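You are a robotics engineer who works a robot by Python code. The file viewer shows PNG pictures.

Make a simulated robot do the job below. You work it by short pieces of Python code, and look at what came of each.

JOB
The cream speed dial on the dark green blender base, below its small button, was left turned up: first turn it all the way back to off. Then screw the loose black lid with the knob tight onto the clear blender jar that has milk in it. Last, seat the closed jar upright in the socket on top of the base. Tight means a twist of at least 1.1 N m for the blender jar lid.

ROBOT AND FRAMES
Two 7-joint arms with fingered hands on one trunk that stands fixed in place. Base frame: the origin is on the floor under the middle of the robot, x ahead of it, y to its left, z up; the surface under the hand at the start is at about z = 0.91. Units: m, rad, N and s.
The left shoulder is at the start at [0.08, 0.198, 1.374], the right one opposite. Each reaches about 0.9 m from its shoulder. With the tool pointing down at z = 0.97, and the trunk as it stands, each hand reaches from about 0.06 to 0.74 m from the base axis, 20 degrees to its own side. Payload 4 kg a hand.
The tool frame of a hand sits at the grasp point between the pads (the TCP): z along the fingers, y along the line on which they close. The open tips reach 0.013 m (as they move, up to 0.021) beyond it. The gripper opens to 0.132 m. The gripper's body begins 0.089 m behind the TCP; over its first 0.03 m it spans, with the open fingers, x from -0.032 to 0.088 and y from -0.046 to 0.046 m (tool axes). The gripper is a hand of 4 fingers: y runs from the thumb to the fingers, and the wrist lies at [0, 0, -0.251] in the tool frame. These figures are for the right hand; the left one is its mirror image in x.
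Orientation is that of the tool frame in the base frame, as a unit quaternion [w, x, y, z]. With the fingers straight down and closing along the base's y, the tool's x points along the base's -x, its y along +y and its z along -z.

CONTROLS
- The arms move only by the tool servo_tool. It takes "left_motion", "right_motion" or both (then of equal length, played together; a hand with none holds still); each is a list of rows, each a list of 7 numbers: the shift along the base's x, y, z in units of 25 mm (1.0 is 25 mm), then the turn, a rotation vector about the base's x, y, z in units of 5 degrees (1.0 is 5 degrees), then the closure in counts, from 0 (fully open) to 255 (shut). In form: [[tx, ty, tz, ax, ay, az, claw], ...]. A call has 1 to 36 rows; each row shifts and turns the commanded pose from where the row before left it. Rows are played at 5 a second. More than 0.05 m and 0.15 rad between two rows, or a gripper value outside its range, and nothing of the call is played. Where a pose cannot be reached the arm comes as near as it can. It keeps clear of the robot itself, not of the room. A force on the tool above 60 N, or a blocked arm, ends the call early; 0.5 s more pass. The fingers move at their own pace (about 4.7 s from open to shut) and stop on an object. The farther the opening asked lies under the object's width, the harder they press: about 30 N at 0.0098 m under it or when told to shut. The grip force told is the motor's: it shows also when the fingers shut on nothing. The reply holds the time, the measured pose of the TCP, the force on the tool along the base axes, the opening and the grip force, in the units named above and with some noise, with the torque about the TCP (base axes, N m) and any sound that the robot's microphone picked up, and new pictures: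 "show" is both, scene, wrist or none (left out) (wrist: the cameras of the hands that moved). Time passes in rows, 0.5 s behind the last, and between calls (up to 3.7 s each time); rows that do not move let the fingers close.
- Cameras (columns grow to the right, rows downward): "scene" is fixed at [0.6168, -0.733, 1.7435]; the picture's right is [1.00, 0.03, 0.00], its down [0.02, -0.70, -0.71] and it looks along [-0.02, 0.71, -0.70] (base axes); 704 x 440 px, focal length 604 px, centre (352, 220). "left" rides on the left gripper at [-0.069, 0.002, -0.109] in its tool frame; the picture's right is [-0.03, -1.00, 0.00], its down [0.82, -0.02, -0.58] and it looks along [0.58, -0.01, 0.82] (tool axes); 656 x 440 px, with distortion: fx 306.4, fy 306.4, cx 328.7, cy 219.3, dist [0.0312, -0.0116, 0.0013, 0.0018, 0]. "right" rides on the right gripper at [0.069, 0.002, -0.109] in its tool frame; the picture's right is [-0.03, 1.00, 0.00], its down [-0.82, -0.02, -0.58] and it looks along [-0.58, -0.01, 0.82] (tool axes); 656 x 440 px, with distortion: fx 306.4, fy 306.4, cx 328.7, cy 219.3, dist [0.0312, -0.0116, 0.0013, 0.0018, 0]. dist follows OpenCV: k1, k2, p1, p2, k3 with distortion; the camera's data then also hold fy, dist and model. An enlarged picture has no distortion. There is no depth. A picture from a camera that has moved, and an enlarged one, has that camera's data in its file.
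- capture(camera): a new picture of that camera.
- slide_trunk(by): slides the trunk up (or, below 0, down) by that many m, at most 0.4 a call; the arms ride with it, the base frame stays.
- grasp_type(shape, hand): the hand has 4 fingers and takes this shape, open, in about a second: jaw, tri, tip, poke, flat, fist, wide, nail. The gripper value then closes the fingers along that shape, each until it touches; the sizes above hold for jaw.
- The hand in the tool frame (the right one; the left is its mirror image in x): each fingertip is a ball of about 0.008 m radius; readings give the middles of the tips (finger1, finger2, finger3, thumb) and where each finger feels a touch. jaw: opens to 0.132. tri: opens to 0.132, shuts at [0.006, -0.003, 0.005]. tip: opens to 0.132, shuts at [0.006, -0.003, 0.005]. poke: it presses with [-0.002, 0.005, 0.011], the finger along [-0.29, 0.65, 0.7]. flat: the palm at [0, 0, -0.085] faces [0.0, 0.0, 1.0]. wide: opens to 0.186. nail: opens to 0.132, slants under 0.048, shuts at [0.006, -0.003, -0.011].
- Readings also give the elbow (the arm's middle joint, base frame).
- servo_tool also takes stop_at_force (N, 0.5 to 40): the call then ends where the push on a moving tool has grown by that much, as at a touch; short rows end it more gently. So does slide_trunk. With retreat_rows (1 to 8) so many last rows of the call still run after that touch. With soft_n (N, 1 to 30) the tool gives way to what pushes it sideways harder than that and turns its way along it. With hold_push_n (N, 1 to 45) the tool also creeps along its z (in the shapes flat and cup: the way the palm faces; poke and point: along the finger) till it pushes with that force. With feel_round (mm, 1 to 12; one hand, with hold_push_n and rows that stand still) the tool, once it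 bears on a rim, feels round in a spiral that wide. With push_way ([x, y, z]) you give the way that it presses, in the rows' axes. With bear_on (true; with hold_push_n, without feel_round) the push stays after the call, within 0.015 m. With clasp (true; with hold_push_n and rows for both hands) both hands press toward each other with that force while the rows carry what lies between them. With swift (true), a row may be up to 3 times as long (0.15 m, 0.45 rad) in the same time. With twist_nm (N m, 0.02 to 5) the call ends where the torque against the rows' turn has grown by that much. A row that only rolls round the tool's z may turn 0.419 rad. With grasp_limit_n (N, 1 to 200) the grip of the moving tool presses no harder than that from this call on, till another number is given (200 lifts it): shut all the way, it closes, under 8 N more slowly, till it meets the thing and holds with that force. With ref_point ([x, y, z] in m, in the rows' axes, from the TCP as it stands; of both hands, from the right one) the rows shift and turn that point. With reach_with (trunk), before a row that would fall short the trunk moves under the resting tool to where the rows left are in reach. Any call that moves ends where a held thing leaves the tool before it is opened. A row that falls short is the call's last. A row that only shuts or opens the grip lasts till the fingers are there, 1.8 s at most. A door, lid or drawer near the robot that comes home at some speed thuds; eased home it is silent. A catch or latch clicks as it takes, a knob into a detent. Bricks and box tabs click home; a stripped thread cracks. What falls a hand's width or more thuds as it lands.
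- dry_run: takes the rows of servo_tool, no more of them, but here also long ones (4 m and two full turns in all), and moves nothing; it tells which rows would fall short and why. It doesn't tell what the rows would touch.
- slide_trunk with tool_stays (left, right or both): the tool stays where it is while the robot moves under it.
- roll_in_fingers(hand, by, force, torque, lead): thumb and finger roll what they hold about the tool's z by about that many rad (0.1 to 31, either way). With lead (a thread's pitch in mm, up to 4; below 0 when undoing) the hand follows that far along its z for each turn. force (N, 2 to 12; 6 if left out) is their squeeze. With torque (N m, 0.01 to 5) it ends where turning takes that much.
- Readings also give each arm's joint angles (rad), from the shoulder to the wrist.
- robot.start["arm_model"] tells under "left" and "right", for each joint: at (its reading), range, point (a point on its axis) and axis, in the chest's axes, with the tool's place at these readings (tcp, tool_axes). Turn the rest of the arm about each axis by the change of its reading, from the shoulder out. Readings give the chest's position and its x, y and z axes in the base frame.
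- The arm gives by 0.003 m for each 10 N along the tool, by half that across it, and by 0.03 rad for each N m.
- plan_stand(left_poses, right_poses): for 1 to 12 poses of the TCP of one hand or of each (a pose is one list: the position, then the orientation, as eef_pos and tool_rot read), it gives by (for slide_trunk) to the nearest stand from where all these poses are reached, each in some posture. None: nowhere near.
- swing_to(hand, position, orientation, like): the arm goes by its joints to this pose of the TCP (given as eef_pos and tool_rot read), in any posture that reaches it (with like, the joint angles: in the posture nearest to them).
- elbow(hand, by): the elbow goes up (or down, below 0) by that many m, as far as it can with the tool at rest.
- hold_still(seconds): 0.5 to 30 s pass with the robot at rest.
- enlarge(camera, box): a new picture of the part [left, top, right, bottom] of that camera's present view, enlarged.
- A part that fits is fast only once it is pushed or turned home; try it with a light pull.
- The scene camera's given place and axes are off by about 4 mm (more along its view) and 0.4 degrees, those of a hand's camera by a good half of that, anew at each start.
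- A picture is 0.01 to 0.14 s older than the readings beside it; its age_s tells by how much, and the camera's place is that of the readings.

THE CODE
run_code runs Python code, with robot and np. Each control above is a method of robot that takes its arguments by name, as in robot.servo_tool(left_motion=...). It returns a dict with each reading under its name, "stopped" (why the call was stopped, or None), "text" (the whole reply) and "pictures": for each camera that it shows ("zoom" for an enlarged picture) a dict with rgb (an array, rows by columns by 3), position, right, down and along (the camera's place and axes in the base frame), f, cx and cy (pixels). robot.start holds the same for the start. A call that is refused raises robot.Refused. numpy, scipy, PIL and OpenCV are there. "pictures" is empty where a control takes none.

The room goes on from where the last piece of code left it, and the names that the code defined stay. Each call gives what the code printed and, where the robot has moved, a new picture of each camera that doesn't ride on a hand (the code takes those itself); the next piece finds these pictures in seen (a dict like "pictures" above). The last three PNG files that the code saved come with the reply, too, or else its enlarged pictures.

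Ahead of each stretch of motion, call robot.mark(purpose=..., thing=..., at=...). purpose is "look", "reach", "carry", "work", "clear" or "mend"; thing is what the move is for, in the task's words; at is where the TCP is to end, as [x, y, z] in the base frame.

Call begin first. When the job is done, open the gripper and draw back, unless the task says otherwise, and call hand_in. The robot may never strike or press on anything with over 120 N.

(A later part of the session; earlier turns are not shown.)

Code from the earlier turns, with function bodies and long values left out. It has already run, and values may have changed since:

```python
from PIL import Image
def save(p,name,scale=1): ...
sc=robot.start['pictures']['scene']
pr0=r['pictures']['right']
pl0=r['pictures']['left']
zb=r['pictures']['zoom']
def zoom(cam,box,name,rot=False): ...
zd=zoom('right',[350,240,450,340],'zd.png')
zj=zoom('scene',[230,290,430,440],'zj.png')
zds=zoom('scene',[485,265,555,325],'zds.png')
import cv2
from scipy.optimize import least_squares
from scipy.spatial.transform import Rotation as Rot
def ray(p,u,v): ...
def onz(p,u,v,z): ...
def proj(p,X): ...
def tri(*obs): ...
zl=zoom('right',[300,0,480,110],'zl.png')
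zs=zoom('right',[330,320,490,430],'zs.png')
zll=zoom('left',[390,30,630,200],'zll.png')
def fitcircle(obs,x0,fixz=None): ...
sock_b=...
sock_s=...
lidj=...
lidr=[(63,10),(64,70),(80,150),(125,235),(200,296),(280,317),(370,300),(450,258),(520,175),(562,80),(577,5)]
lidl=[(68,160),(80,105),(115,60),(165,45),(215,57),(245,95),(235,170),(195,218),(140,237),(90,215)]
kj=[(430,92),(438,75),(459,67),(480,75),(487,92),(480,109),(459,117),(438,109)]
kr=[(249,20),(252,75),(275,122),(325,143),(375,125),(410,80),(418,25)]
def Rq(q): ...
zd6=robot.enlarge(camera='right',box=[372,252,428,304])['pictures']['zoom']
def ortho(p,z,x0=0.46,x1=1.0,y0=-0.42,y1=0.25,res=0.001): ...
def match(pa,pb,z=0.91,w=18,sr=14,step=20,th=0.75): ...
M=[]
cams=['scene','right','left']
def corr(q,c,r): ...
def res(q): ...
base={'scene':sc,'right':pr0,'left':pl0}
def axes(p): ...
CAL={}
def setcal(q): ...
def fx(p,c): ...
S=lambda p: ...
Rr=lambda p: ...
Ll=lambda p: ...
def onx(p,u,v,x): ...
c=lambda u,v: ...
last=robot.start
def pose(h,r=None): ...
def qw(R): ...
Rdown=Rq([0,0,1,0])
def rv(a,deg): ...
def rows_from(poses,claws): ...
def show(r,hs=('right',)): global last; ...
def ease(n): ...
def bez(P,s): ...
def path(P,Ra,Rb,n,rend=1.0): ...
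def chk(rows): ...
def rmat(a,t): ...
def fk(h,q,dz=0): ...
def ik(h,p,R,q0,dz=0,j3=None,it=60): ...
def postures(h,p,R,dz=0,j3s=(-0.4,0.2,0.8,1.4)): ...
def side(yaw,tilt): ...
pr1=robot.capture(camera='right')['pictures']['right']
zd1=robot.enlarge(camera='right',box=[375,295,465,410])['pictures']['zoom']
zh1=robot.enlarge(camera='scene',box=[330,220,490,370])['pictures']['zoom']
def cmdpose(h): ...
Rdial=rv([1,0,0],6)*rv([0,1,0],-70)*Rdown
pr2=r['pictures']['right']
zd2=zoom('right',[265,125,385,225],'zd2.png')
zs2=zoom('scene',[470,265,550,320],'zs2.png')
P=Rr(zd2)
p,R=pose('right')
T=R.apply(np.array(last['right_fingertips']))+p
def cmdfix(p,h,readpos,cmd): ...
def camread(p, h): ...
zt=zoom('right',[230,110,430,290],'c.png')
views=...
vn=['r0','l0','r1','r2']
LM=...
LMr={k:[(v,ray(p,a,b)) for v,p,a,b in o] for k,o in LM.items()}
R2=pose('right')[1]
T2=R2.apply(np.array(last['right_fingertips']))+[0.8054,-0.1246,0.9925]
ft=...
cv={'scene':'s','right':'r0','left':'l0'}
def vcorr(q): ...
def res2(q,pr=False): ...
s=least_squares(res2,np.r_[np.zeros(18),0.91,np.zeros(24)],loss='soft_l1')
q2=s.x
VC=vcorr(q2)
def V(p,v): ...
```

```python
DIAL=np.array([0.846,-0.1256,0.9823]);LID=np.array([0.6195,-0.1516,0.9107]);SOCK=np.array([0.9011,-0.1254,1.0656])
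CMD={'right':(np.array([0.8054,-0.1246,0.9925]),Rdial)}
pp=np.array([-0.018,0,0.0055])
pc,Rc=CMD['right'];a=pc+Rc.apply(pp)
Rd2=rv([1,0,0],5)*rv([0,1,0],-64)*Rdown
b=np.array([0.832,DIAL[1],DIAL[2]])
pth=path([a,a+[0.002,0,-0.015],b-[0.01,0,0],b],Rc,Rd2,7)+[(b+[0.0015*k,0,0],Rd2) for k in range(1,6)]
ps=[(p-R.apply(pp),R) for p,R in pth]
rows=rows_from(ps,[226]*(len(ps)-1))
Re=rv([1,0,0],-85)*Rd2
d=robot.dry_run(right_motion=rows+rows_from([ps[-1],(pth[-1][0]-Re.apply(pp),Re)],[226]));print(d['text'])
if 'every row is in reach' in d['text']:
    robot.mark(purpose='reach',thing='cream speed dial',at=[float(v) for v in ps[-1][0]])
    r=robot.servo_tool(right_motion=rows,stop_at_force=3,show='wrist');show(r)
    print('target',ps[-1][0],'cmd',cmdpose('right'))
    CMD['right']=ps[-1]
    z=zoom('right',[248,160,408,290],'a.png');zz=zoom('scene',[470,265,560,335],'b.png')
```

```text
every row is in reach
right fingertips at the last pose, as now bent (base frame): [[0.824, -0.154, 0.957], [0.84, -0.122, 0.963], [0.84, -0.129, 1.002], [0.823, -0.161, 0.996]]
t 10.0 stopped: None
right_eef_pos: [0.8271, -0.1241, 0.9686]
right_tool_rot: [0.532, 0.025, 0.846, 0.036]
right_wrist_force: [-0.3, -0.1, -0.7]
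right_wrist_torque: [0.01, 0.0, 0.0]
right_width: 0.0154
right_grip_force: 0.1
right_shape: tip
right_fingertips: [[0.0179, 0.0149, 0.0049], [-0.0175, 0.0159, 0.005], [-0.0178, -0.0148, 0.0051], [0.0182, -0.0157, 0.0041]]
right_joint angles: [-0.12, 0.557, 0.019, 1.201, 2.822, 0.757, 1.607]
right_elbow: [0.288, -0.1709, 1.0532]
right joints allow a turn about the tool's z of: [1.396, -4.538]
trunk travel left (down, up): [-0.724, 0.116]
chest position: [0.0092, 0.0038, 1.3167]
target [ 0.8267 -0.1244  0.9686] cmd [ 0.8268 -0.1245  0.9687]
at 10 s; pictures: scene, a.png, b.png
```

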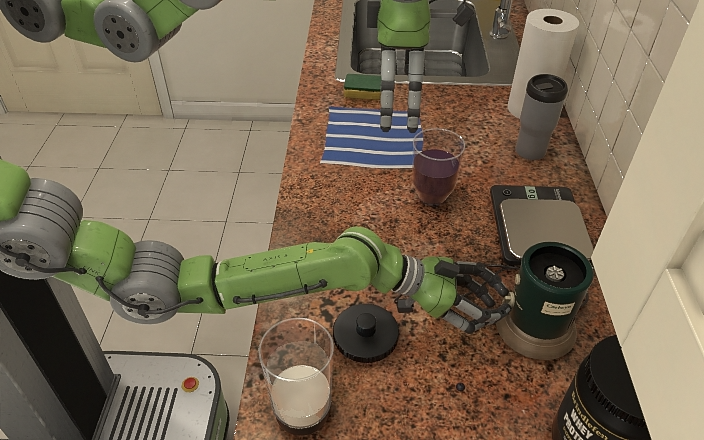

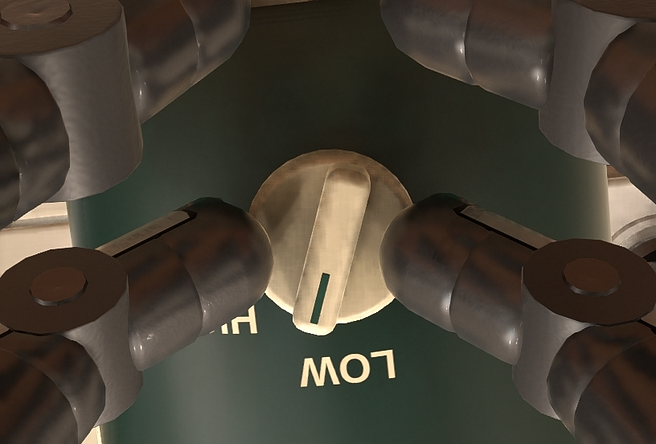

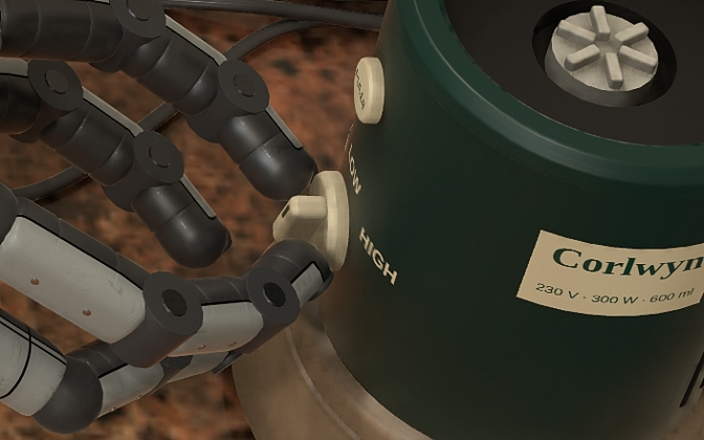

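```python
r=robot.servo_tool(right_motion=[[0,0,0,0,0,0,255]],grasp_limit_n=14,show='wrist');show(r)
z=zoom('right',[248,160,408,290],'a.png');zz=zoom('scene',[470,265,560,335],'b.png')
```

```text
t 11.3 stopped: None
right_eef_pos: [0.8269, -0.1243, 0.9688]
right_tool_rot: [0.532, 0.026, 0.846, 0.035]
right_wrist_force: [-0.2, -0.2, 0.5]
right_mean force: [-0.19, -0.08, 0.24]
right_wrist_torque: [-0.03, -0.03, -0.05]
right_width: 0.0053
right_grip_force: 3.1
right_shape: tip
right_fingertips: [[0.0179, 0.006, 0.0041], [-0.0175, 0.0159, 0.005], [-0.0187, -0.0123, 0.006], [0.0183, -0.0073, 0.0047]]
right_touch: [-, [-0.0224, 0.0128, 0.0142], [-0.0231, -0.0112, 0.014], -]
right_joint angles: [-0.12, 0.557, 0.021, 1.201, 2.82, 0.757, 1.609]
right_elbow: [0.288, -0.1709, 1.0532]
right joints allow a turn about the tool's z of: [1.396, -4.538]
trunk travel left (down, up): [-0.724, 0.116]
chest position: [0.0091, 0.0037, 1.3167]
at 11 s; pictures: scene, a.png, b.png
```

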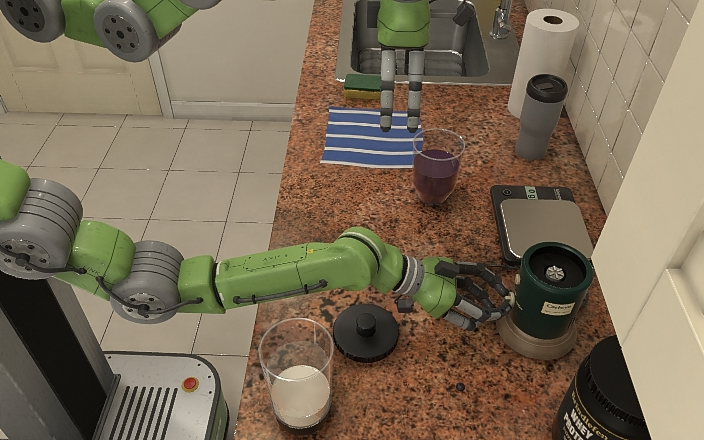

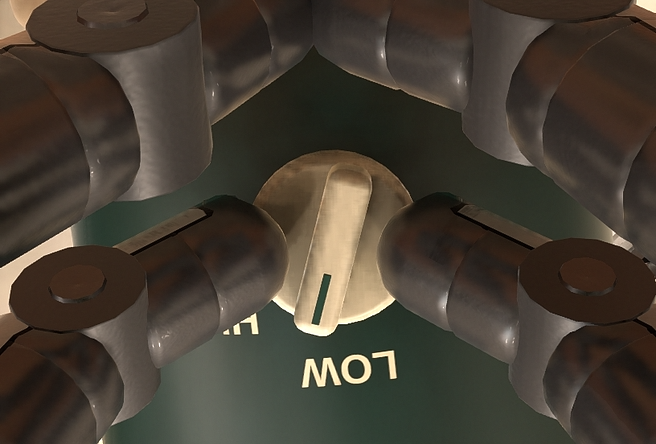

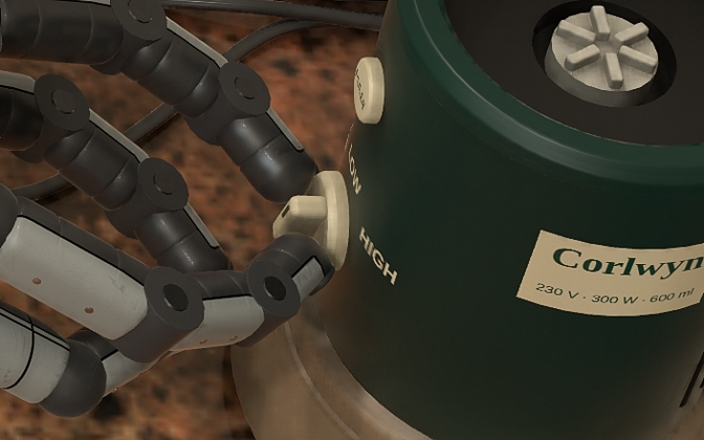

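```python
def about(pose0,c,axis,angs):
    p,R=pose0
    return [(c+rv(axis,a).apply(p-c),rv(axis,a)*R) for a in angs]
ps=about(CMD['right'],DIAL,[1,0,0],[0,0,-2,-6,-11,-16,-21,-26,-31,-35,-38])
robot.mark(purpose='work',thing='cream speed dial',at=[float(v) for v in about(CMD['right'],DIAL,[1,0,0],[-80])[0][0]])
r=robot.servo_tool(right_motion=rows_from(ps,[255]*20),twist_nm=0.3,show='wrist');show(r)
if not r['stopped']:CMD['right']=ps[-1]
z=zoom('right',[248,160,408,290],'a.png');zz=zoom('scene',[470,265,560,335],'b.png')
```

```text
t 13.7 stopped: None
right_eef_pos: [0.8267, -0.1303, 0.9711]
right_tool_rot: [0.508, -0.153, 0.812, -0.243]
right_wrist_force: [-3.1, -0.8, 0.3]
right_wrist_torque: [0.04, -0.03, -0.05]
right_width: 0.0053
right_grip_force: 2.9
right_shape: tip
right_fingertips: [[0.0179, 0.006, 0.0041], [-0.0185, 0.0142, 0.0048], [-0.0187, -0.0123, 0.006], [0.0183, -0.0073, 0.0047]]
right_touch: [-, [-0.0227, 0.0131, 0.0141], [-0.0221, -0.0121, 0.0147], -]
right_joint angles: [-0.234, 0.606, -0.002, 1.101, 2.173, 0.81, 1.552]
right_elbow: [0.2941, -0.1467, 1.06]
right joints allow a turn about the tool's z of: [1.396, -5.061]
trunk travel left (down, up): [-0.724, 0.116]
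chest position: [0.0084, 0.005, 1.3178]
heard: click
at 14 s; pictures: scene, a.png, b.png
```

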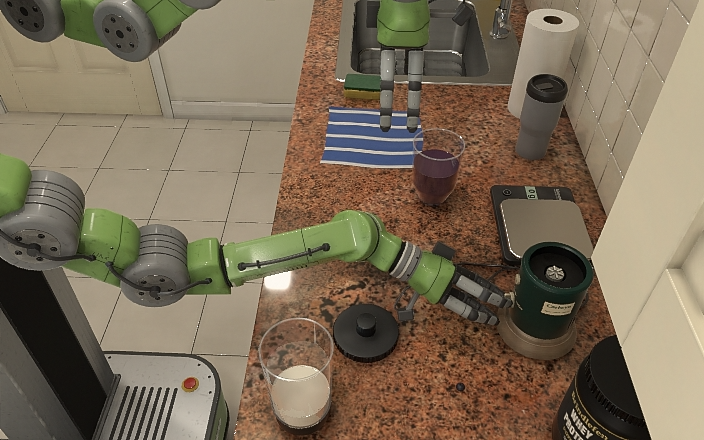

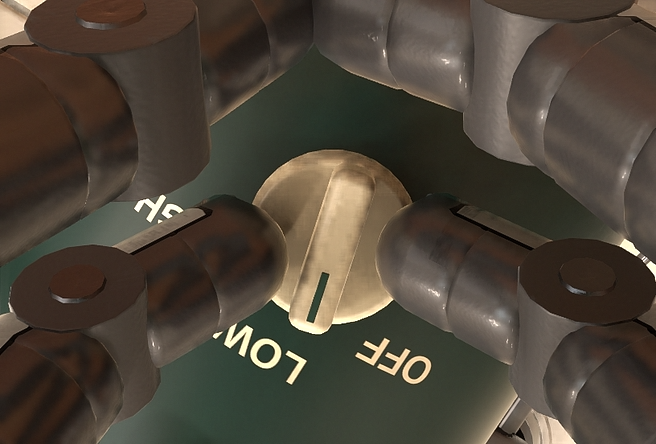

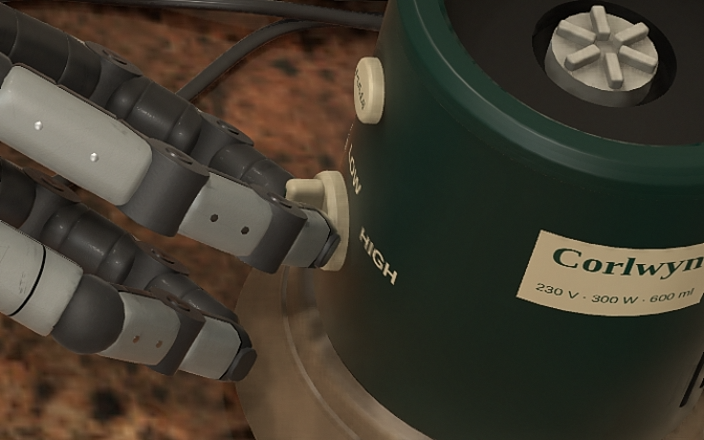

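```python
ps=about(CMD['right'],DIAL,[1,0,0],[0,-3,-8,-14,-20,-26,-31,-36,-40,-43,-45.5,-48])
rows=rows_from(ps,[255]*20)
d=robot.dry_run(right_motion=rows);print(d['text'])
if 'every row is in reach' in d['text']:
    r=robot.servo_tool(right_motion=rows,twist_nm=0.3,show='wrist');show(r)
    if not r['stopped']:CMD['right']=ps[-1]
    z=zoom('right',[248,160,408,290],'a.png');zz=zoom('scene',[470,265,560,335],'b.png')
```

```text
every row is in reach
right fingertips at the last pose, as now bent (base frame): [[0.823, -0.156, 0.972], [0.839, -0.123, 0.969], [0.84, -0.127, 0.995], [0.822, -0.158, 0.985]]
t 16.4 stopped: None
right_eef_pos: [0.8273, -0.1389, 0.9805]
right_tool_rot: [0.403, -0.346, 0.644, -0.55]
right_wrist_force: [-2.8, -0.9, -0.2]
right_wrist_torque: [0.04, -0.04, 0.0]
right_width: 0.0053
right_grip_force: 2.7
right_shape: tip
right_fingertips: [[0.0179, 0.006, 0.0041], [-0.0185, 0.0142, 0.0048], [-0.0182, -0.0142, 0.0059], [0.0183, -0.0073, 0.0047]]
right_touch: [-, [-0.0235, 0.0119, 0.0132], [-0.0229, -0.0116, 0.0142], -]
right_joint angles: [-0.309, 0.759, -0.138, 0.808, 1.281, 0.88, 1.625]
right_elbow: [0.3135, -0.1244, 1.0766]
right joints allow a turn about the tool's z of: [1.222, -4.887]
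trunk travel left (down, up): [-0.724, 0.116]
chest position: [0.0085, 0.0049, 1.3178]
heard: click
at 16 s; pictures: scene, a.png, b.png
```

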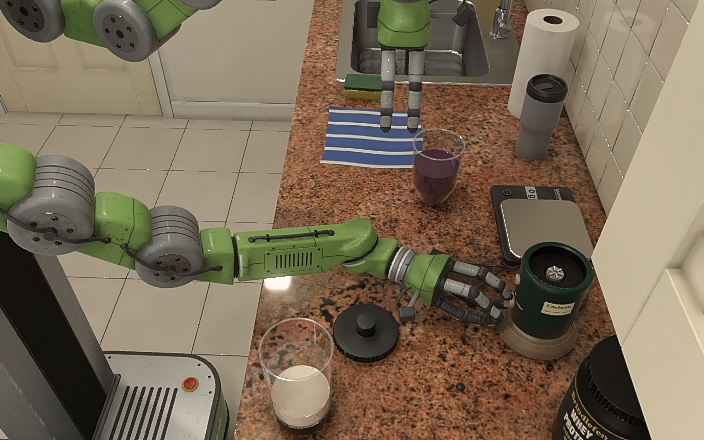

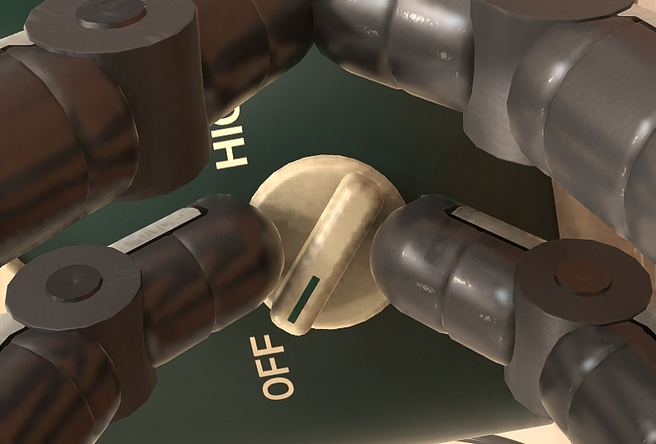

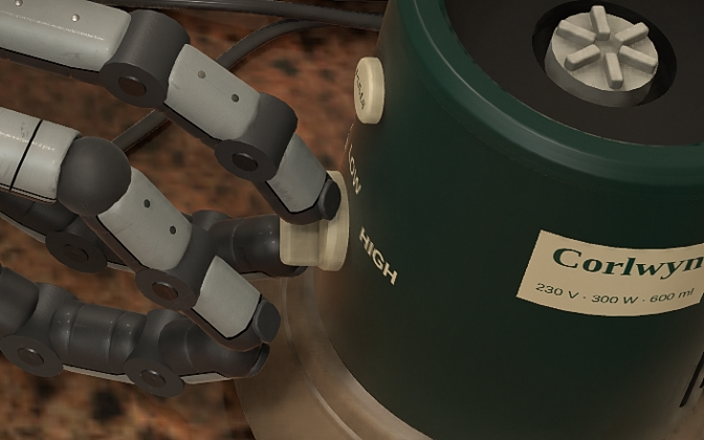

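```python
def front(p,x,half=0.034,res=0.0001,cyl=False):
    a=np.arange(-half,half,res);Y,Z=np.meshgrid(DIAL[1]-a,DIAL[2]-a)
    X=np.full(Y.shape,x) if not cyl else SOCK[0]-np.sqrt(0.0503**2-(Y-SOCK[1])**2)
    uv=proj(p,np.stack([X.ravel(),Y.ravel(),Z.ravel()],1)).astype(np.float32)
    return cv2.remap(p['rgb'],uv[:,0].reshape(Y.shape),uv[:,1].reshape(Y.shape),cv2.INTER_CUBIC)
def markangle(p):
    I=front(p,0.8363);G=I.mean(2);n=G.shape[0]//2
    nl,lab,st,ce=cv2.connectedComponentsWithStats((G<100).astype(np.uint8))
    for i in range(1,nl):
        if 400<st[i,4]<1600 and np.hypot(*(ce[i]-n))<90:
            yy,xx=np.nonzero(lab==i);w,v=np.linalg.eigh(np.cov(xx,yy));d=v[:,1]*(-np.sign(v[1,1]))
            print('angle',np.degrees(np.arctan2(d[0],-d[1])),ce[i]-n,st[i,4])
    return I
A=markangle(V(zd2,'r2'));B=markangle(Rr(z));Cc=front(V(zd2,'r2'),0,cyl=True)
Image.fromarray(np.hstack([Cc,B])).save('a.png')
```

```text
angle 20.054687122092254 [ 21.8072 -56.5826] 690
angle -51.85631021421647 [-31.5139 -41.5458] 720
angle -50.24730476990765 [-50.8871 -23.6694] 726
at 16 s; pictures: a.png
```

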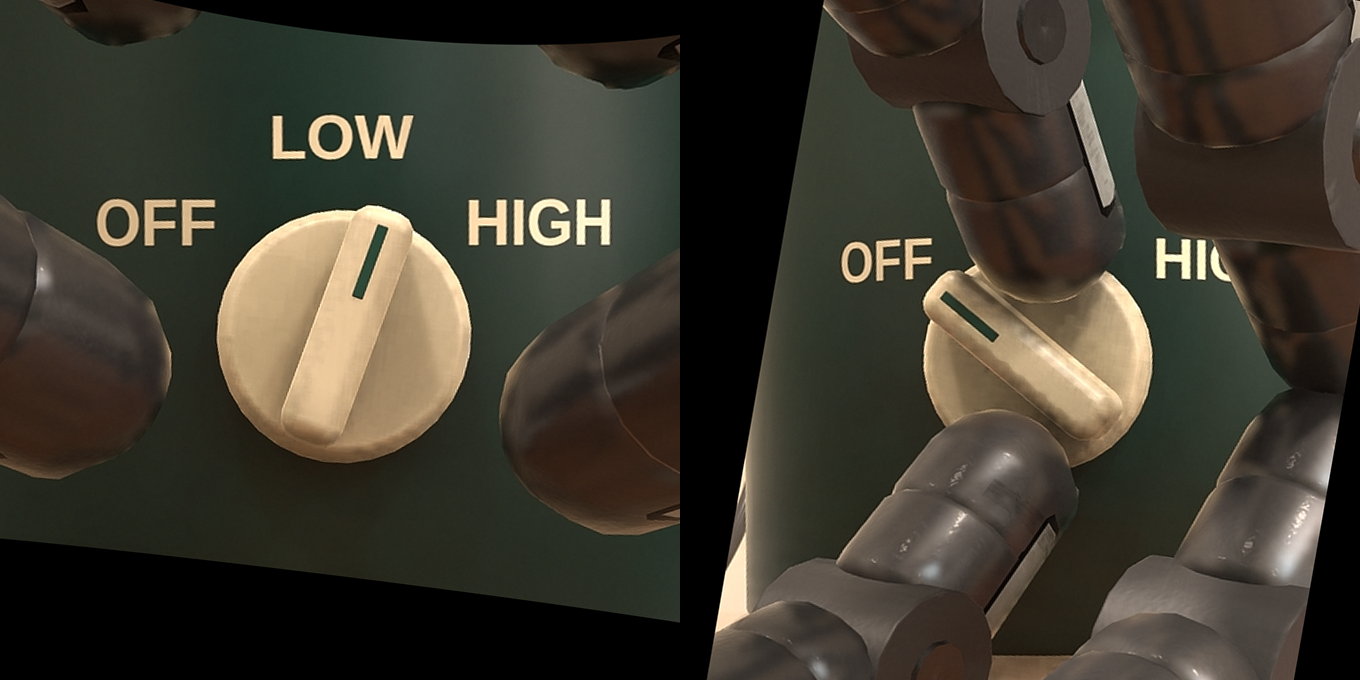

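```python
axd=np.array([1,0,0])+0.6*CMD['right'][1].apply([0,0,1]);axd/=np.linalg.norm(axd)
ps=about(CMD['right'],DIAL-[0.003,0,0],axd,[0,-2,-4,-6,-8,-9.5,-11,-12])
rows=rows_from(ps,[255]*20)
d=robot.dry_run(right_motion=rows);print(d['text'])
if 'every row is in reach' in d['text']:
    r=robot.servo_tool(right_motion=rows,twist_nm=0.18,show='wrist');show(r)
    CMD['right']=ps[-1] if not r['stopped'] else (cmdpose('right'),pose('right')[1])
    z=zoom('right',[248,160,408,290],'a.png');Image.fromarray(markangle(Rr(z))).save('b.png')
```

```text
every row is in reach
right fingertips at the last pose, as now bent (base frame): [[0.822, -0.157, 0.979], [0.839, -0.126, 0.969], [0.84, -0.125, 0.997], [0.823, -0.157, 0.992]]
t 18.0 stopped: None
right_eef_pos: [0.8262, -0.1381, 0.9845]
right_tool_rot: [-0.357, 0.394, -0.588, 0.61]
right_wrist_force: [-4.6, -2.2, 0.8]
right_wrist_torque: [0.05, -0.07, 0.04]
right_width: 0.0054
right_grip_force: 2.8
right_shape: tip
right_fingertips: [[0.0179, 0.006, 0.0041], [-0.0185, 0.0142, 0.0048], [-0.0182, -0.0142, 0.0059], [0.0183, -0.0073, 0.0047]]
right_touch: [-, [-0.0194, 0.0111, 0.011], [-0.0221, -0.0119, 0.0133], -]
right_joint angles: [-0.311, 0.792, -0.159, 0.74, 1.124, 0.909, 1.56]
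right_elbow: [0.3145, -0.1219, 1.0827]
right joints allow a turn about the tool's z of: [1.396, -4.712]
trunk travel left (down, up): [-0.724, 0.116]
chest position: [0.0083, 0.0039, 1.3152]
at 18 s; pictures: scene, a.png, b.png
```

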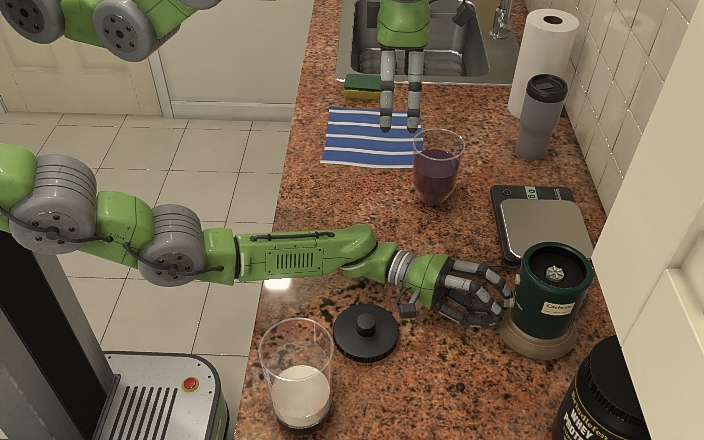

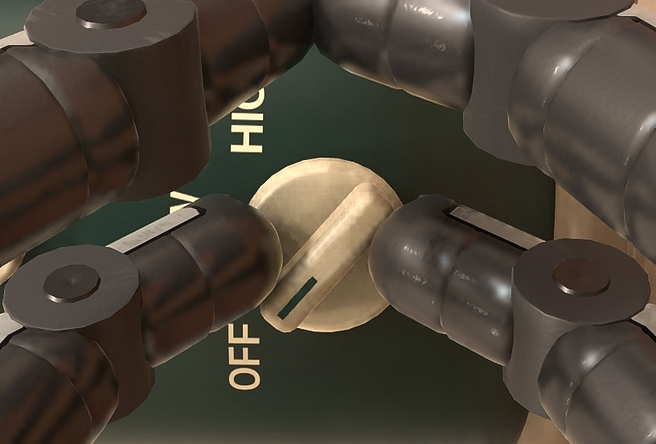

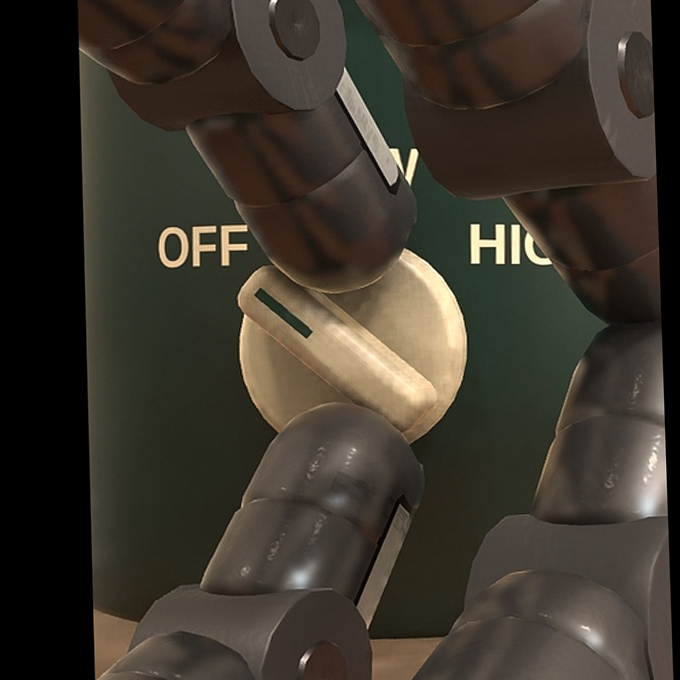

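```python
def top(yaw): return rv([0,0,1],yaw)*Rdown
def minrot(a,b):
    ax=np.cross(a,b);return Rot.from_rotvec(ax/np.linalg.norm(ax)*np.arctan2(np.linalg.norm(ax),a@b))
def swingtwist(Ra,Rb,k=0):
    Sw=minrot(Ra.apply([0,0,1]),Rb.apply([0,0,1]))
    tw=((Sw*Ra).inv()*Rb).as_rotvec()[2]+2*np.pi*k
    return lambda s,t=None:Rot.from_rotvec(Sw.as_rotvec()*s)*Ra*Rot.from_rotvec([0,0,tw*(s if t is None else t)]),tw
def sim(h,ps,q0,dz,ev=3):
    q=np.array(q0);out=[]
    for i,(p,R) in enumerate(ps):
        q,e=ik(h,p,R,q,dz);o=fk(h,q,dz);out.append((q,o))
        if ev and (i%ev==0 or i==len(ps)-1):print(i,np.round(q,2),round(e,4),'tcp',np.round(p,3),'wr',np.round(o[2][5],3),'el',np.round(o[2][3],3))
    return out
pc,Rc=CMD['right']
Rl=top(183);f,tw=swingtwist(Rc,Rl);print(np.degrees(tw))
a=pc+[-0.012,0.002,0.001];b=np.array([LID[0],LID[1],0.985])
n=22;ss=np.linspace(0,1,n+1);sp=np.sin(ss*np.pi/2)*0.6+0.4*ease(n)
ps=[(pc,Rc),(pc,Rc),(pc+[-0.001,0,0],Rc),(pc+[-0.005,0,0],Rc)]+[(bez([a,a+[-0.06,0.0,0.02],b+[0.01,0,0.06],b],u_),f(s)) for u_,s in zip(sp,ease(n))]
rows=rows_from(ps,[0]*40);print(chk(rows))
sim('right',ps,last['right_joint angles'],-0.06)
d=robot.dry_run(right_motion=rows);print(d['text'])
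if 'every row is in reach' in d['text']:
    robot.mark(purpose='reach',thing='black lid with the knob',at=[0.6195,-0.1516,0.926])
    r=robot.servo_tool(right_motion=rows,grasp_limit_n=200,show='wrist');show(r)
    CMD['right']=ps[-1] if not r['stopped'] else (cmdpose('right'),pose('right')[1])
    pr3=r['pictures']['right'];save(pr3,'a.png',1.5);zz=zoom('scene',[470,265,560,335],'b.png');print(cmdpose('right'))
```

```text
-115.43445766092098
(26, np.float64(0.01546094404841125), np.float64(0.16492924687447263))
0 [-0.31  0.76 -0.14  0.79  1.17  0.9   1.51] 0.0 tcp [ 0.827 -0.139  0.984] wr [ 0.601 -0.03   0.986] el [ 0.32  -0.12   1.073]
3 [-0.31  0.73 -0.13  0.83  1.19  0.9   1.48] 0.0001 tcp [ 0.822 -0.139  0.984] wr [ 0.596 -0.03   0.986] el [ 0.314 -0.121  1.066]
6 [-0.33  0.55 -0.04  1.07  1.44  0.92  1.1 ] 0.0 tcp [ 0.795 -0.138  0.991] wr [ 0.569 -0.028  1.008] el [ 0.28  -0.128  1.039]
9 [-0.35  0.36  0.14  1.33  1.8   1.09  0.39] 0.0001 tcp [ 0.756 -0.14   1.003] wr [ 0.536 -0.033  1.063] el [ 0.249 -0.136  1.023]
12 [-0.34  0.24  0.33  1.48  2.    1.46 -0.37] 0.0001 tcp [ 0.711 -0.143  1.013] wr [ 0.512 -0.047  1.132] el [ 0.24  -0.142  1.025]
15 [-0.29  0.2   0.52  1.48  2.03  1.91 -1.11] 0.0 tcp [ 0.67  -0.147  1.017] wr [ 0.511 -0.07   1.195] el [ 0.254 -0.145  1.044]
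18 [-0.21  0.23  0.7   1.31  1.99  2.31 -1.77] 0.0 tcp [ 0.641 -0.15   1.011] wr [ 0.536 -0.099  1.234] el [ 0.279 -0.154  1.075]
21 [-0.14  0.29  0.83  1.04  1.98  2.55 -2.27] 0.0 tcp [ 0.626 -0.151  1.   ] wr [ 0.574 -0.126  1.244] el [ 0.301 -0.164  1.108]
24 [-0.09  0.37  0.86  0.81  2.01  2.64 -2.57] 0.0 tcp [ 0.62  -0.152  0.989] wr [ 0.607 -0.145  1.24 ] el [ 0.32  -0.172  1.133]
26 [-0.08  0.42  0.86  0.72  2.03  2.66 -2.66] 0.0 tcp [ 0.62  -0.152  0.985] wr [ 0.62  -0.152  1.236] el [ 0.328 -0.175  1.143]
every row is in reach
right fingertips at the last pose, as now bent (base frame): [[0.638, -0.156, 0.981], [0.602, -0.166, 0.98], [0.601, -0.138, 0.979], [0.637, -0.143, 0.981]]
Traceback (most recent call last):
  File "code25", line 25, in <module>
    r=robot.servo_tool(right_motion=rows,grasp_limit_n=200,show='wrist');show(r)
Refused: row 13 steps farther than a row can; nothing moved
at 18 s; pictures: scene
```

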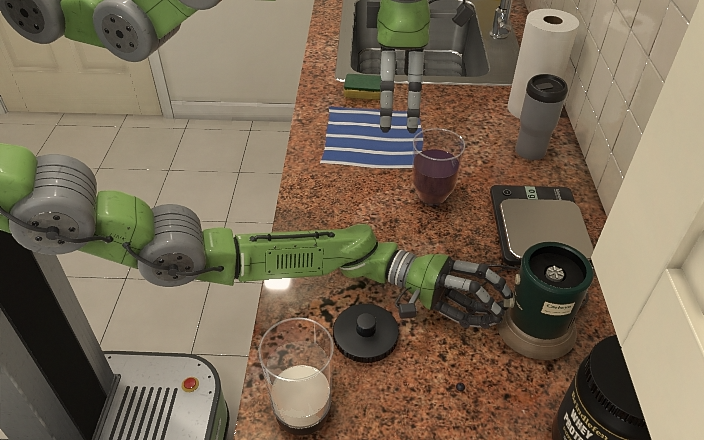

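```python
n=26;ss=np.linspace(0,1,n+1);sp=np.sin(ss*np.pi/2)*0.6+0.4*ease(n)
ps=[(pc,Rc),(pc,Rc),(pc+[-0.005,0,0],Rc)]+[(bez([a,a+[-0.06,0.0,0.02],b+[0.01,0,0.06],b],u_),f(s)) for u_,s in zip(sp,ease(n))]
rows=rows_from(ps,[215,215,215,210]+[0]*40);print(chk(rows))
d=robot.dry_run(right_motion=rows);print(d['text'])
if 'every row is in reach' in d['text']:
    robot.mark(purpose='reach',thing='black lid with the knob',at=[0.6195,-0.1516,0.926])
    r=robot.servo_tool(right_motion=rows,show='wrist');show(r)
    CMD['right']=ps[-1] if not r['stopped'] else (cmdpose('right'),pose('right')[1])
    pr3=r['pictures']['right'];save(pr3,'a.png',1.5);zz=zoom('scene',[470,265,560,335],'b.png');print(cmdpose('right'))
```

```text
(29, np.float64(0.013078823094619791), np.float64(0.13967727799737414))
every row is in reach
right fingertips at the last pose, as now bent (base frame): [[0.638, -0.157, 0.982], [0.602, -0.166, 0.981], [0.601, -0.138, 0.98], [0.637, -0.144, 0.982]]
t 25.3 stopped: None
right_eef_pos: [0.6202, -0.1522, 0.9859]
right_tool_rot: [-0.001, 1.0, 0.025, -0.001]
right_wrist_force: [-0.4, -0.4, 0.7]
right_wrist_torque: [-0.02, 0.03, 0.02]
right_width: 0.1302
right_grip_force: 0.0
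right_shape: tip
right_fingertips: [[0.0181, 0.0747, 0.0044], [-0.0179, 0.0743, 0.0041], [-0.0179, -0.0745, 0.0043], [0.018, -0.0739, 0.0048]]
right_joint angles: [-0.079, 0.435, 0.819, 0.747, 2.039, 2.651, -2.648]
right_elbow: [0.3203, -0.181, 1.1445]
right joints allow a turn about the tool's z of: [5.76, -0.524]
trunk travel left (down, up): [-0.724, 0.116]
chest position: [0.0099, 0.0029, 1.318]
[ 0.6197 -0.1511  0.9852]
at 25 s; pictures: scene, a.png, b.png
```

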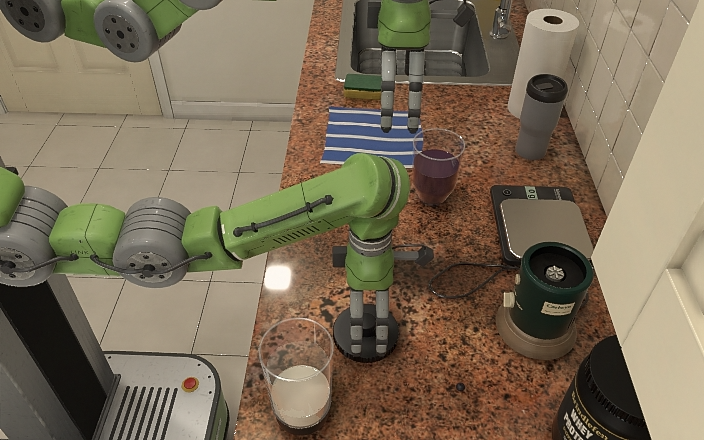

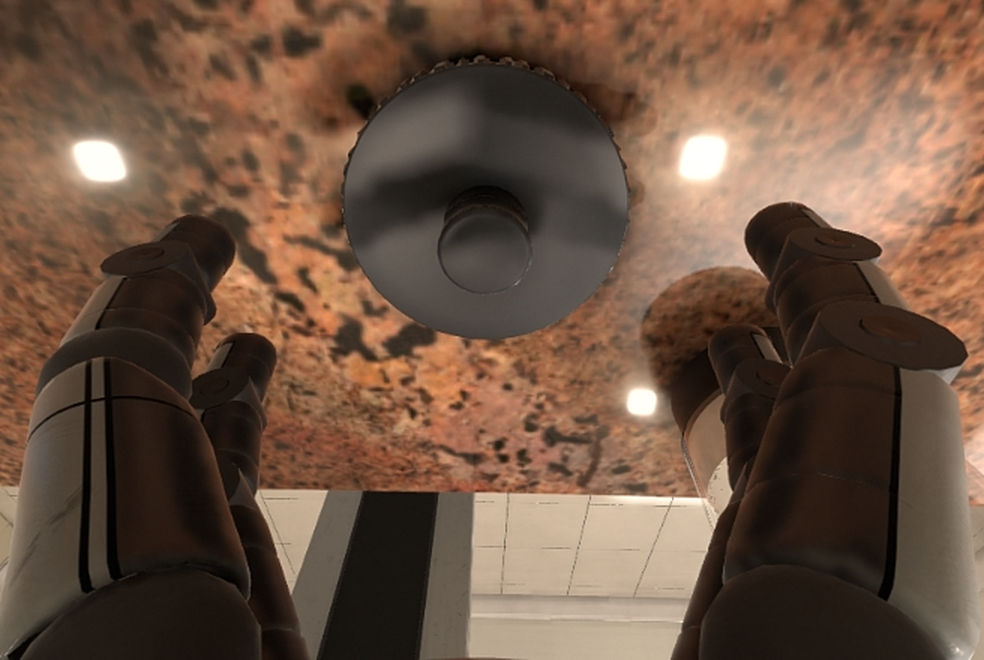

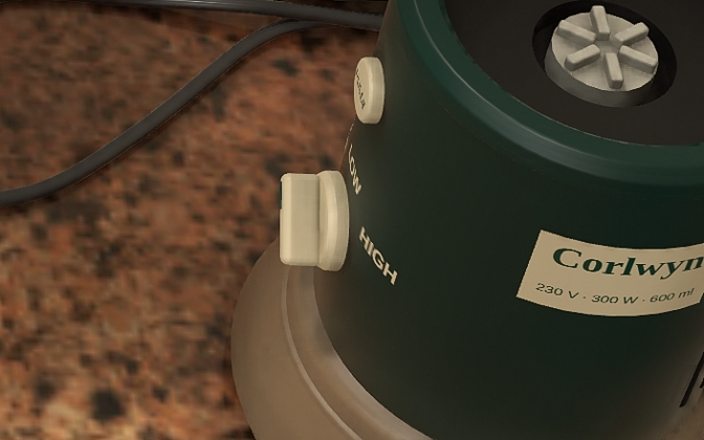

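```python
def circ(cx,cy,z,r,n=90):
    t=np.linspace(0,2*np.pi,n);return np.stack([cx+r*np.cos(t),cy+r*np.sin(t),np.full(n,z)],1)
def overlay(p,curves,name,scale=1.5):
    I=cv2.resize(p['rgb'],None,fx=scale,fy=scale,interpolation=cv2.INTER_CUBIC).copy()
    cols=[(0,255,0),(255,255,0),(0,255,255),(255,0,255),(255,0,0),(80,120,255)]
    for k,cv_ in enumerate(curves):
        for u_,v_ in proj(p,cv_)*scale:
            if abs(u_)<5000 and abs(v_)<5000:cv2.circle(I,(int(round(u_)),int(round(v_))),1,cols[k%6],-1)
    Image.fromarray(I).save(name)
def enl(cam,box): return robot.enlarge(camera=cam,box=box)['pictures']['zoom']
zl3=enl('right',[210,25,440,240])
overlay(Rr(zl3),[circ(*LID[:2],0.9253,0.053),circ(*LID[:2],0.9107,0.0545),circ(*LID[:2],0.9482,0.0161)],'a.png')
zj3=enl('right',[410,170,540,350]);save(zj3,'b.png',1.5)
```

```text
at 25 s; pictures: a.png, b.png
```

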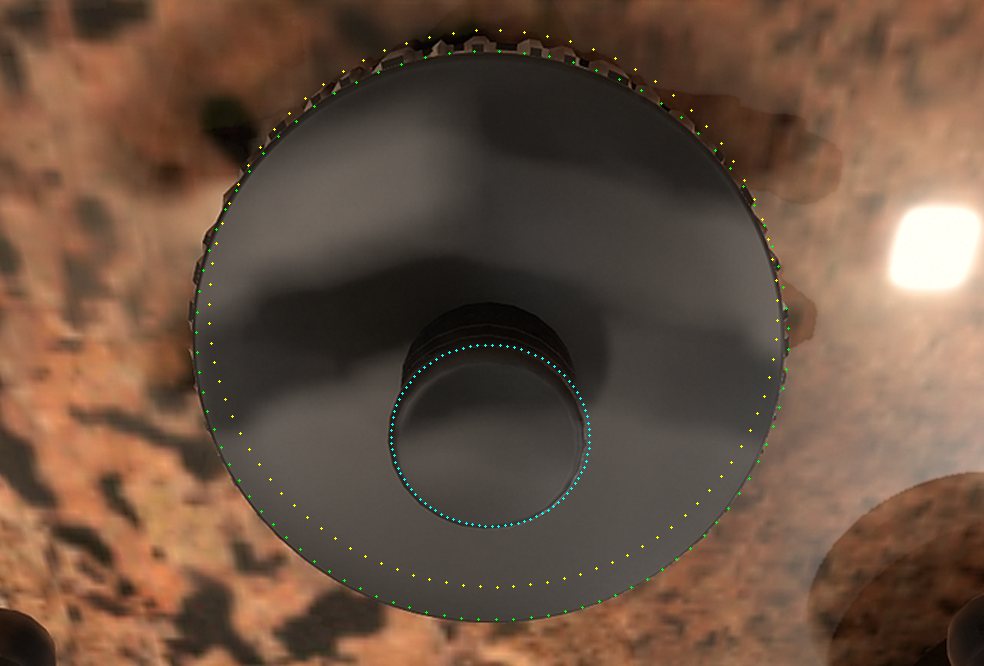

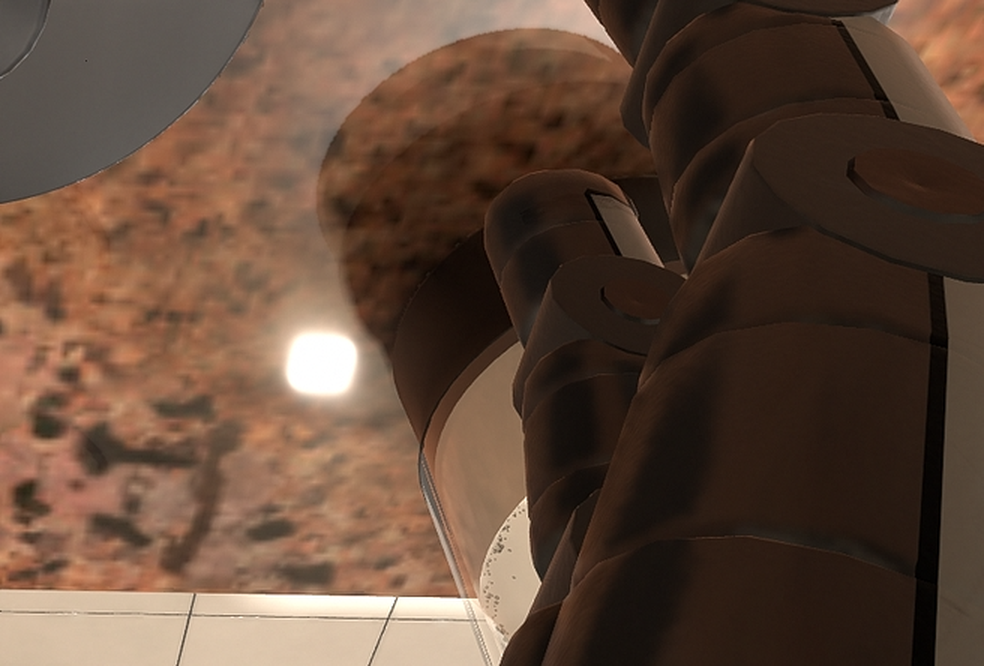

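```python
def go(h,ps,claws,show_='wrist',dry=True,**kw):
    if np.isscalar(claws):claws=[claws]*(len(ps)-1)
    rows=rows_from(ps,claws)
    if dry:
        d=robot.dry_run(**{h+'_motion':rows})
        if 'every row is in reach' not in d['text']:
            print(d['text']);raise RuntimeError('not in reach')
    r=robot.servo_tool(**{h+'_motion':rows},show=show_,**kw);show(r,(h,))
    c_=cmdpose(h)
    CMD[h]=ps[-1] if (not r['stopped'] and np.linalg.norm(c_-ps[-1][0])<0.0012) else (c_,ps[-1][1] if not r['stopped'] else pose(h)[1])
    print('cmd',c_,'target',ps[-1][0])
    return r
r=robot.grasp_type(shape='jaw',hand='right');last=r
pc,Rc=CMD['right']
r=go('right',path([pc,[LID[0],LID[1],0.936]],Rc,Rc,7),38)
save(r['pictures']['right'],'a.png',1.5);zz=zoom('scene',[310,280,430,385],'b.png')
```

```text
t 28.0 stopped: None
right_eef_pos: [0.6191, -0.1506, 0.9363]
right_tool_rot: [-0.001, 1.0, 0.025, -0.001]
right_wrist_force: [-0.6, -0.3, -0.1]
right_wrist_torque: [-0.01, -0.03, -0.02]
right_width: 0.1117
right_grip_force: 0.1
right_shape: jaw
right_fingertips: [[0.0182, 0.0633, 0.006], [-0.0181, 0.0644, 0.0053], [-0.0179, -0.0641, 0.0053], [0.0177, -0.0639, 0.0057]]
right_joint angles: [-0.08, 0.417, 0.702, 0.794, 2.194, 2.457, -2.492]
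right_elbow: [0.3119, -0.1783, 1.1242]
right joints allow a turn about the tool's z of: [5.585, -0.698]
trunk travel left (down, up): [-0.727, 0.113]
chest position: [0.0088, 0.0037, 1.3193]
cmd [ 0.6195 -0.1513  0.9371] target [ 0.6195 -0.1516  0.936 ]
at 28 s; pictures: scene, a.png, b.png
```

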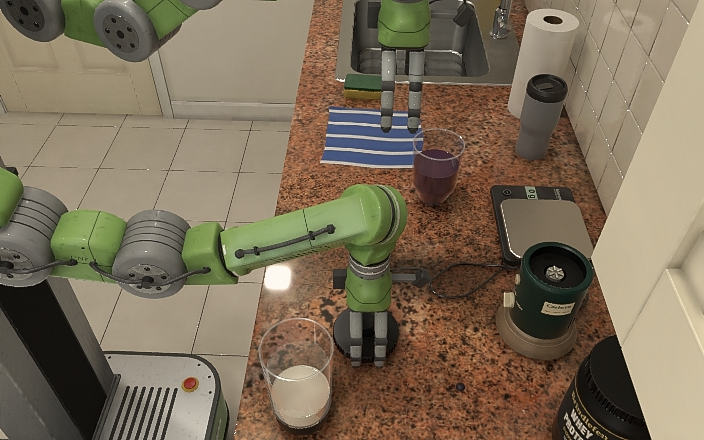

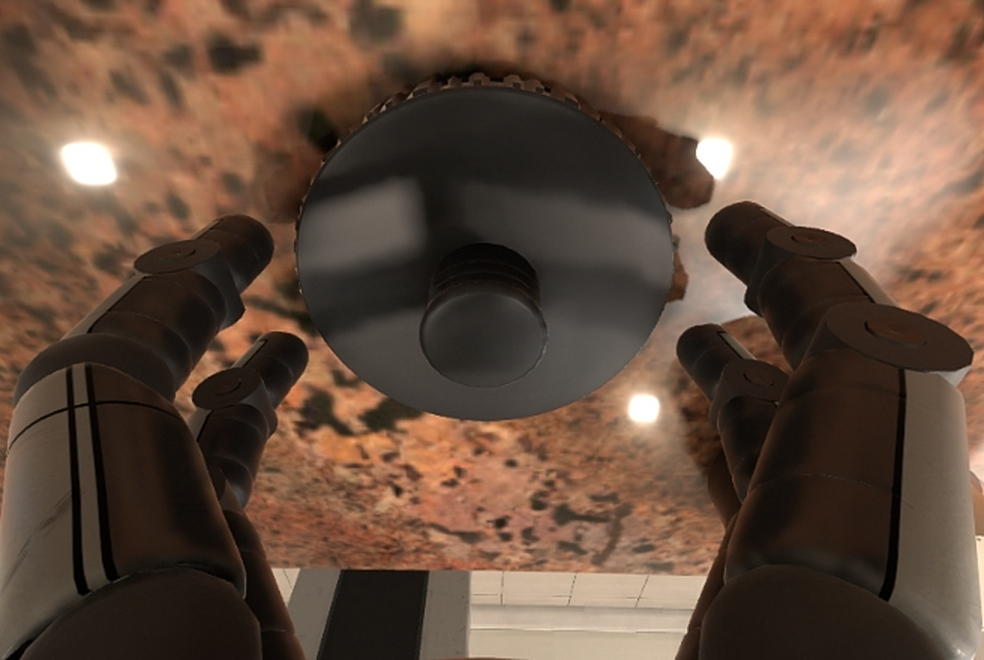

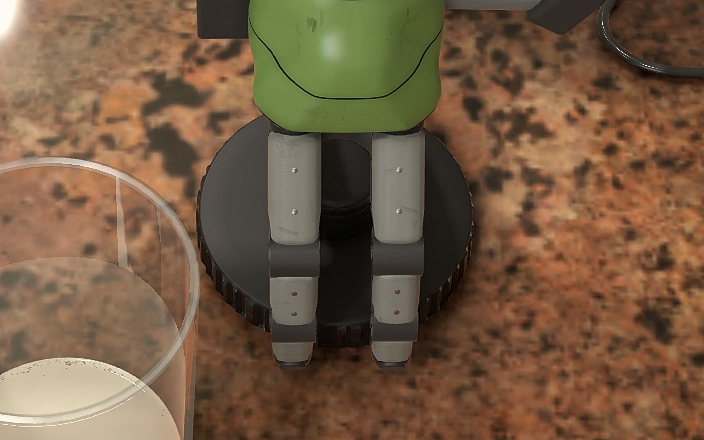

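```python
pc,Rc=CMD['right'];pc=np.array([0.6195,-0.1513,0.9369])
ps=path([pc,[LID[0],LID[1],0.9272]],Rc,Rc,4)
r=go('right',ps,38,show_='none',stop_at_force=3)
if not r['stopped']:
    r=robot.servo_tool(right_motion=[[0,0,0,0,0,0,255]]*2,grasp_limit_n=200,show='wrist');show(r)
    save(r['pictures']['right'],'a.png',1.5)
zz=zoom('scene',[310,280,430,385],'b.png')
```

```text
t 29.1 stopped: None
right_eef_pos: [0.6201, -0.1516, 0.9277]
right_tool_rot: [-0.001, 1.0, 0.025, -0.001]
right_wrist_force: [-0.6, -0.2, -0.3]
right_wrist_torque: [0.01, 0.0, -0.01]
right_width: 0.1117
right_grip_force: 0.0
right_shape: jaw
right_fingertips: [[0.0182, 0.0633, 0.006], [-0.0181, 0.0644, 0.0053], [-0.0179, -0.0641, 0.0053], [0.0177, -0.0639, 0.0057]]
right_joint angles: [-0.079, 0.414, 0.677, 0.806, 2.217, 2.426, -2.47]
right_elbow: [0.3123, -0.1779, 1.1182]
right joints allow a turn about the tool's z of: [5.585, -0.698]
trunk travel left (down, up): [-0.727, 0.113]
chest position: [0.0087, 0.0037, 1.3193]
cmd [ 0.6195 -0.1521  0.9271] target [ 0.6195 -0.1516  0.9272]
t 30.8 stopped: None
right_eef_pos: [0.6201, -0.1516, 0.9279]
right_tool_rot: [-0.001, 1.0, 0.025, -0.001]
right_wrist_force: [-0.3, 1.3, -0.1]
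right_mean force: [-0.02, 0.14, -0.02]
right_wrist_torque: [0.05, -0.01, 0.01]
right_width: 0.0896
right_grip_force: 30.1
right_shape: jaw
right_fingertips: [[0.0185, 0.0538, 0.005], [-0.0184, 0.0529, 0.0052], [-0.0174, -0.0553, 0.0052], [0.0195, -0.0549, 0.0052]]
right_touch: [[0.017, 0.0499, 0.0047], [-0.0166, 0.0491, 0.0032], [-0.0173, -0.0501, 0.0034], [0.018, -0.0501, 0.0024]]
right_joint angles: [-0.079, 0.412, 0.677, 0.808, 2.217, 2.426, -2.47]
right_elbow: [0.3123, -0.1779, 1.1182]
right joints allow a turn about the tool's z of: [5.585, -0.698]
trunk travel left (down, up): [-0.727, 0.113]
chest position: [0.0088, 0.0038, 1.3193]
at 31 s; pictures: scene, a.png, b.png
```

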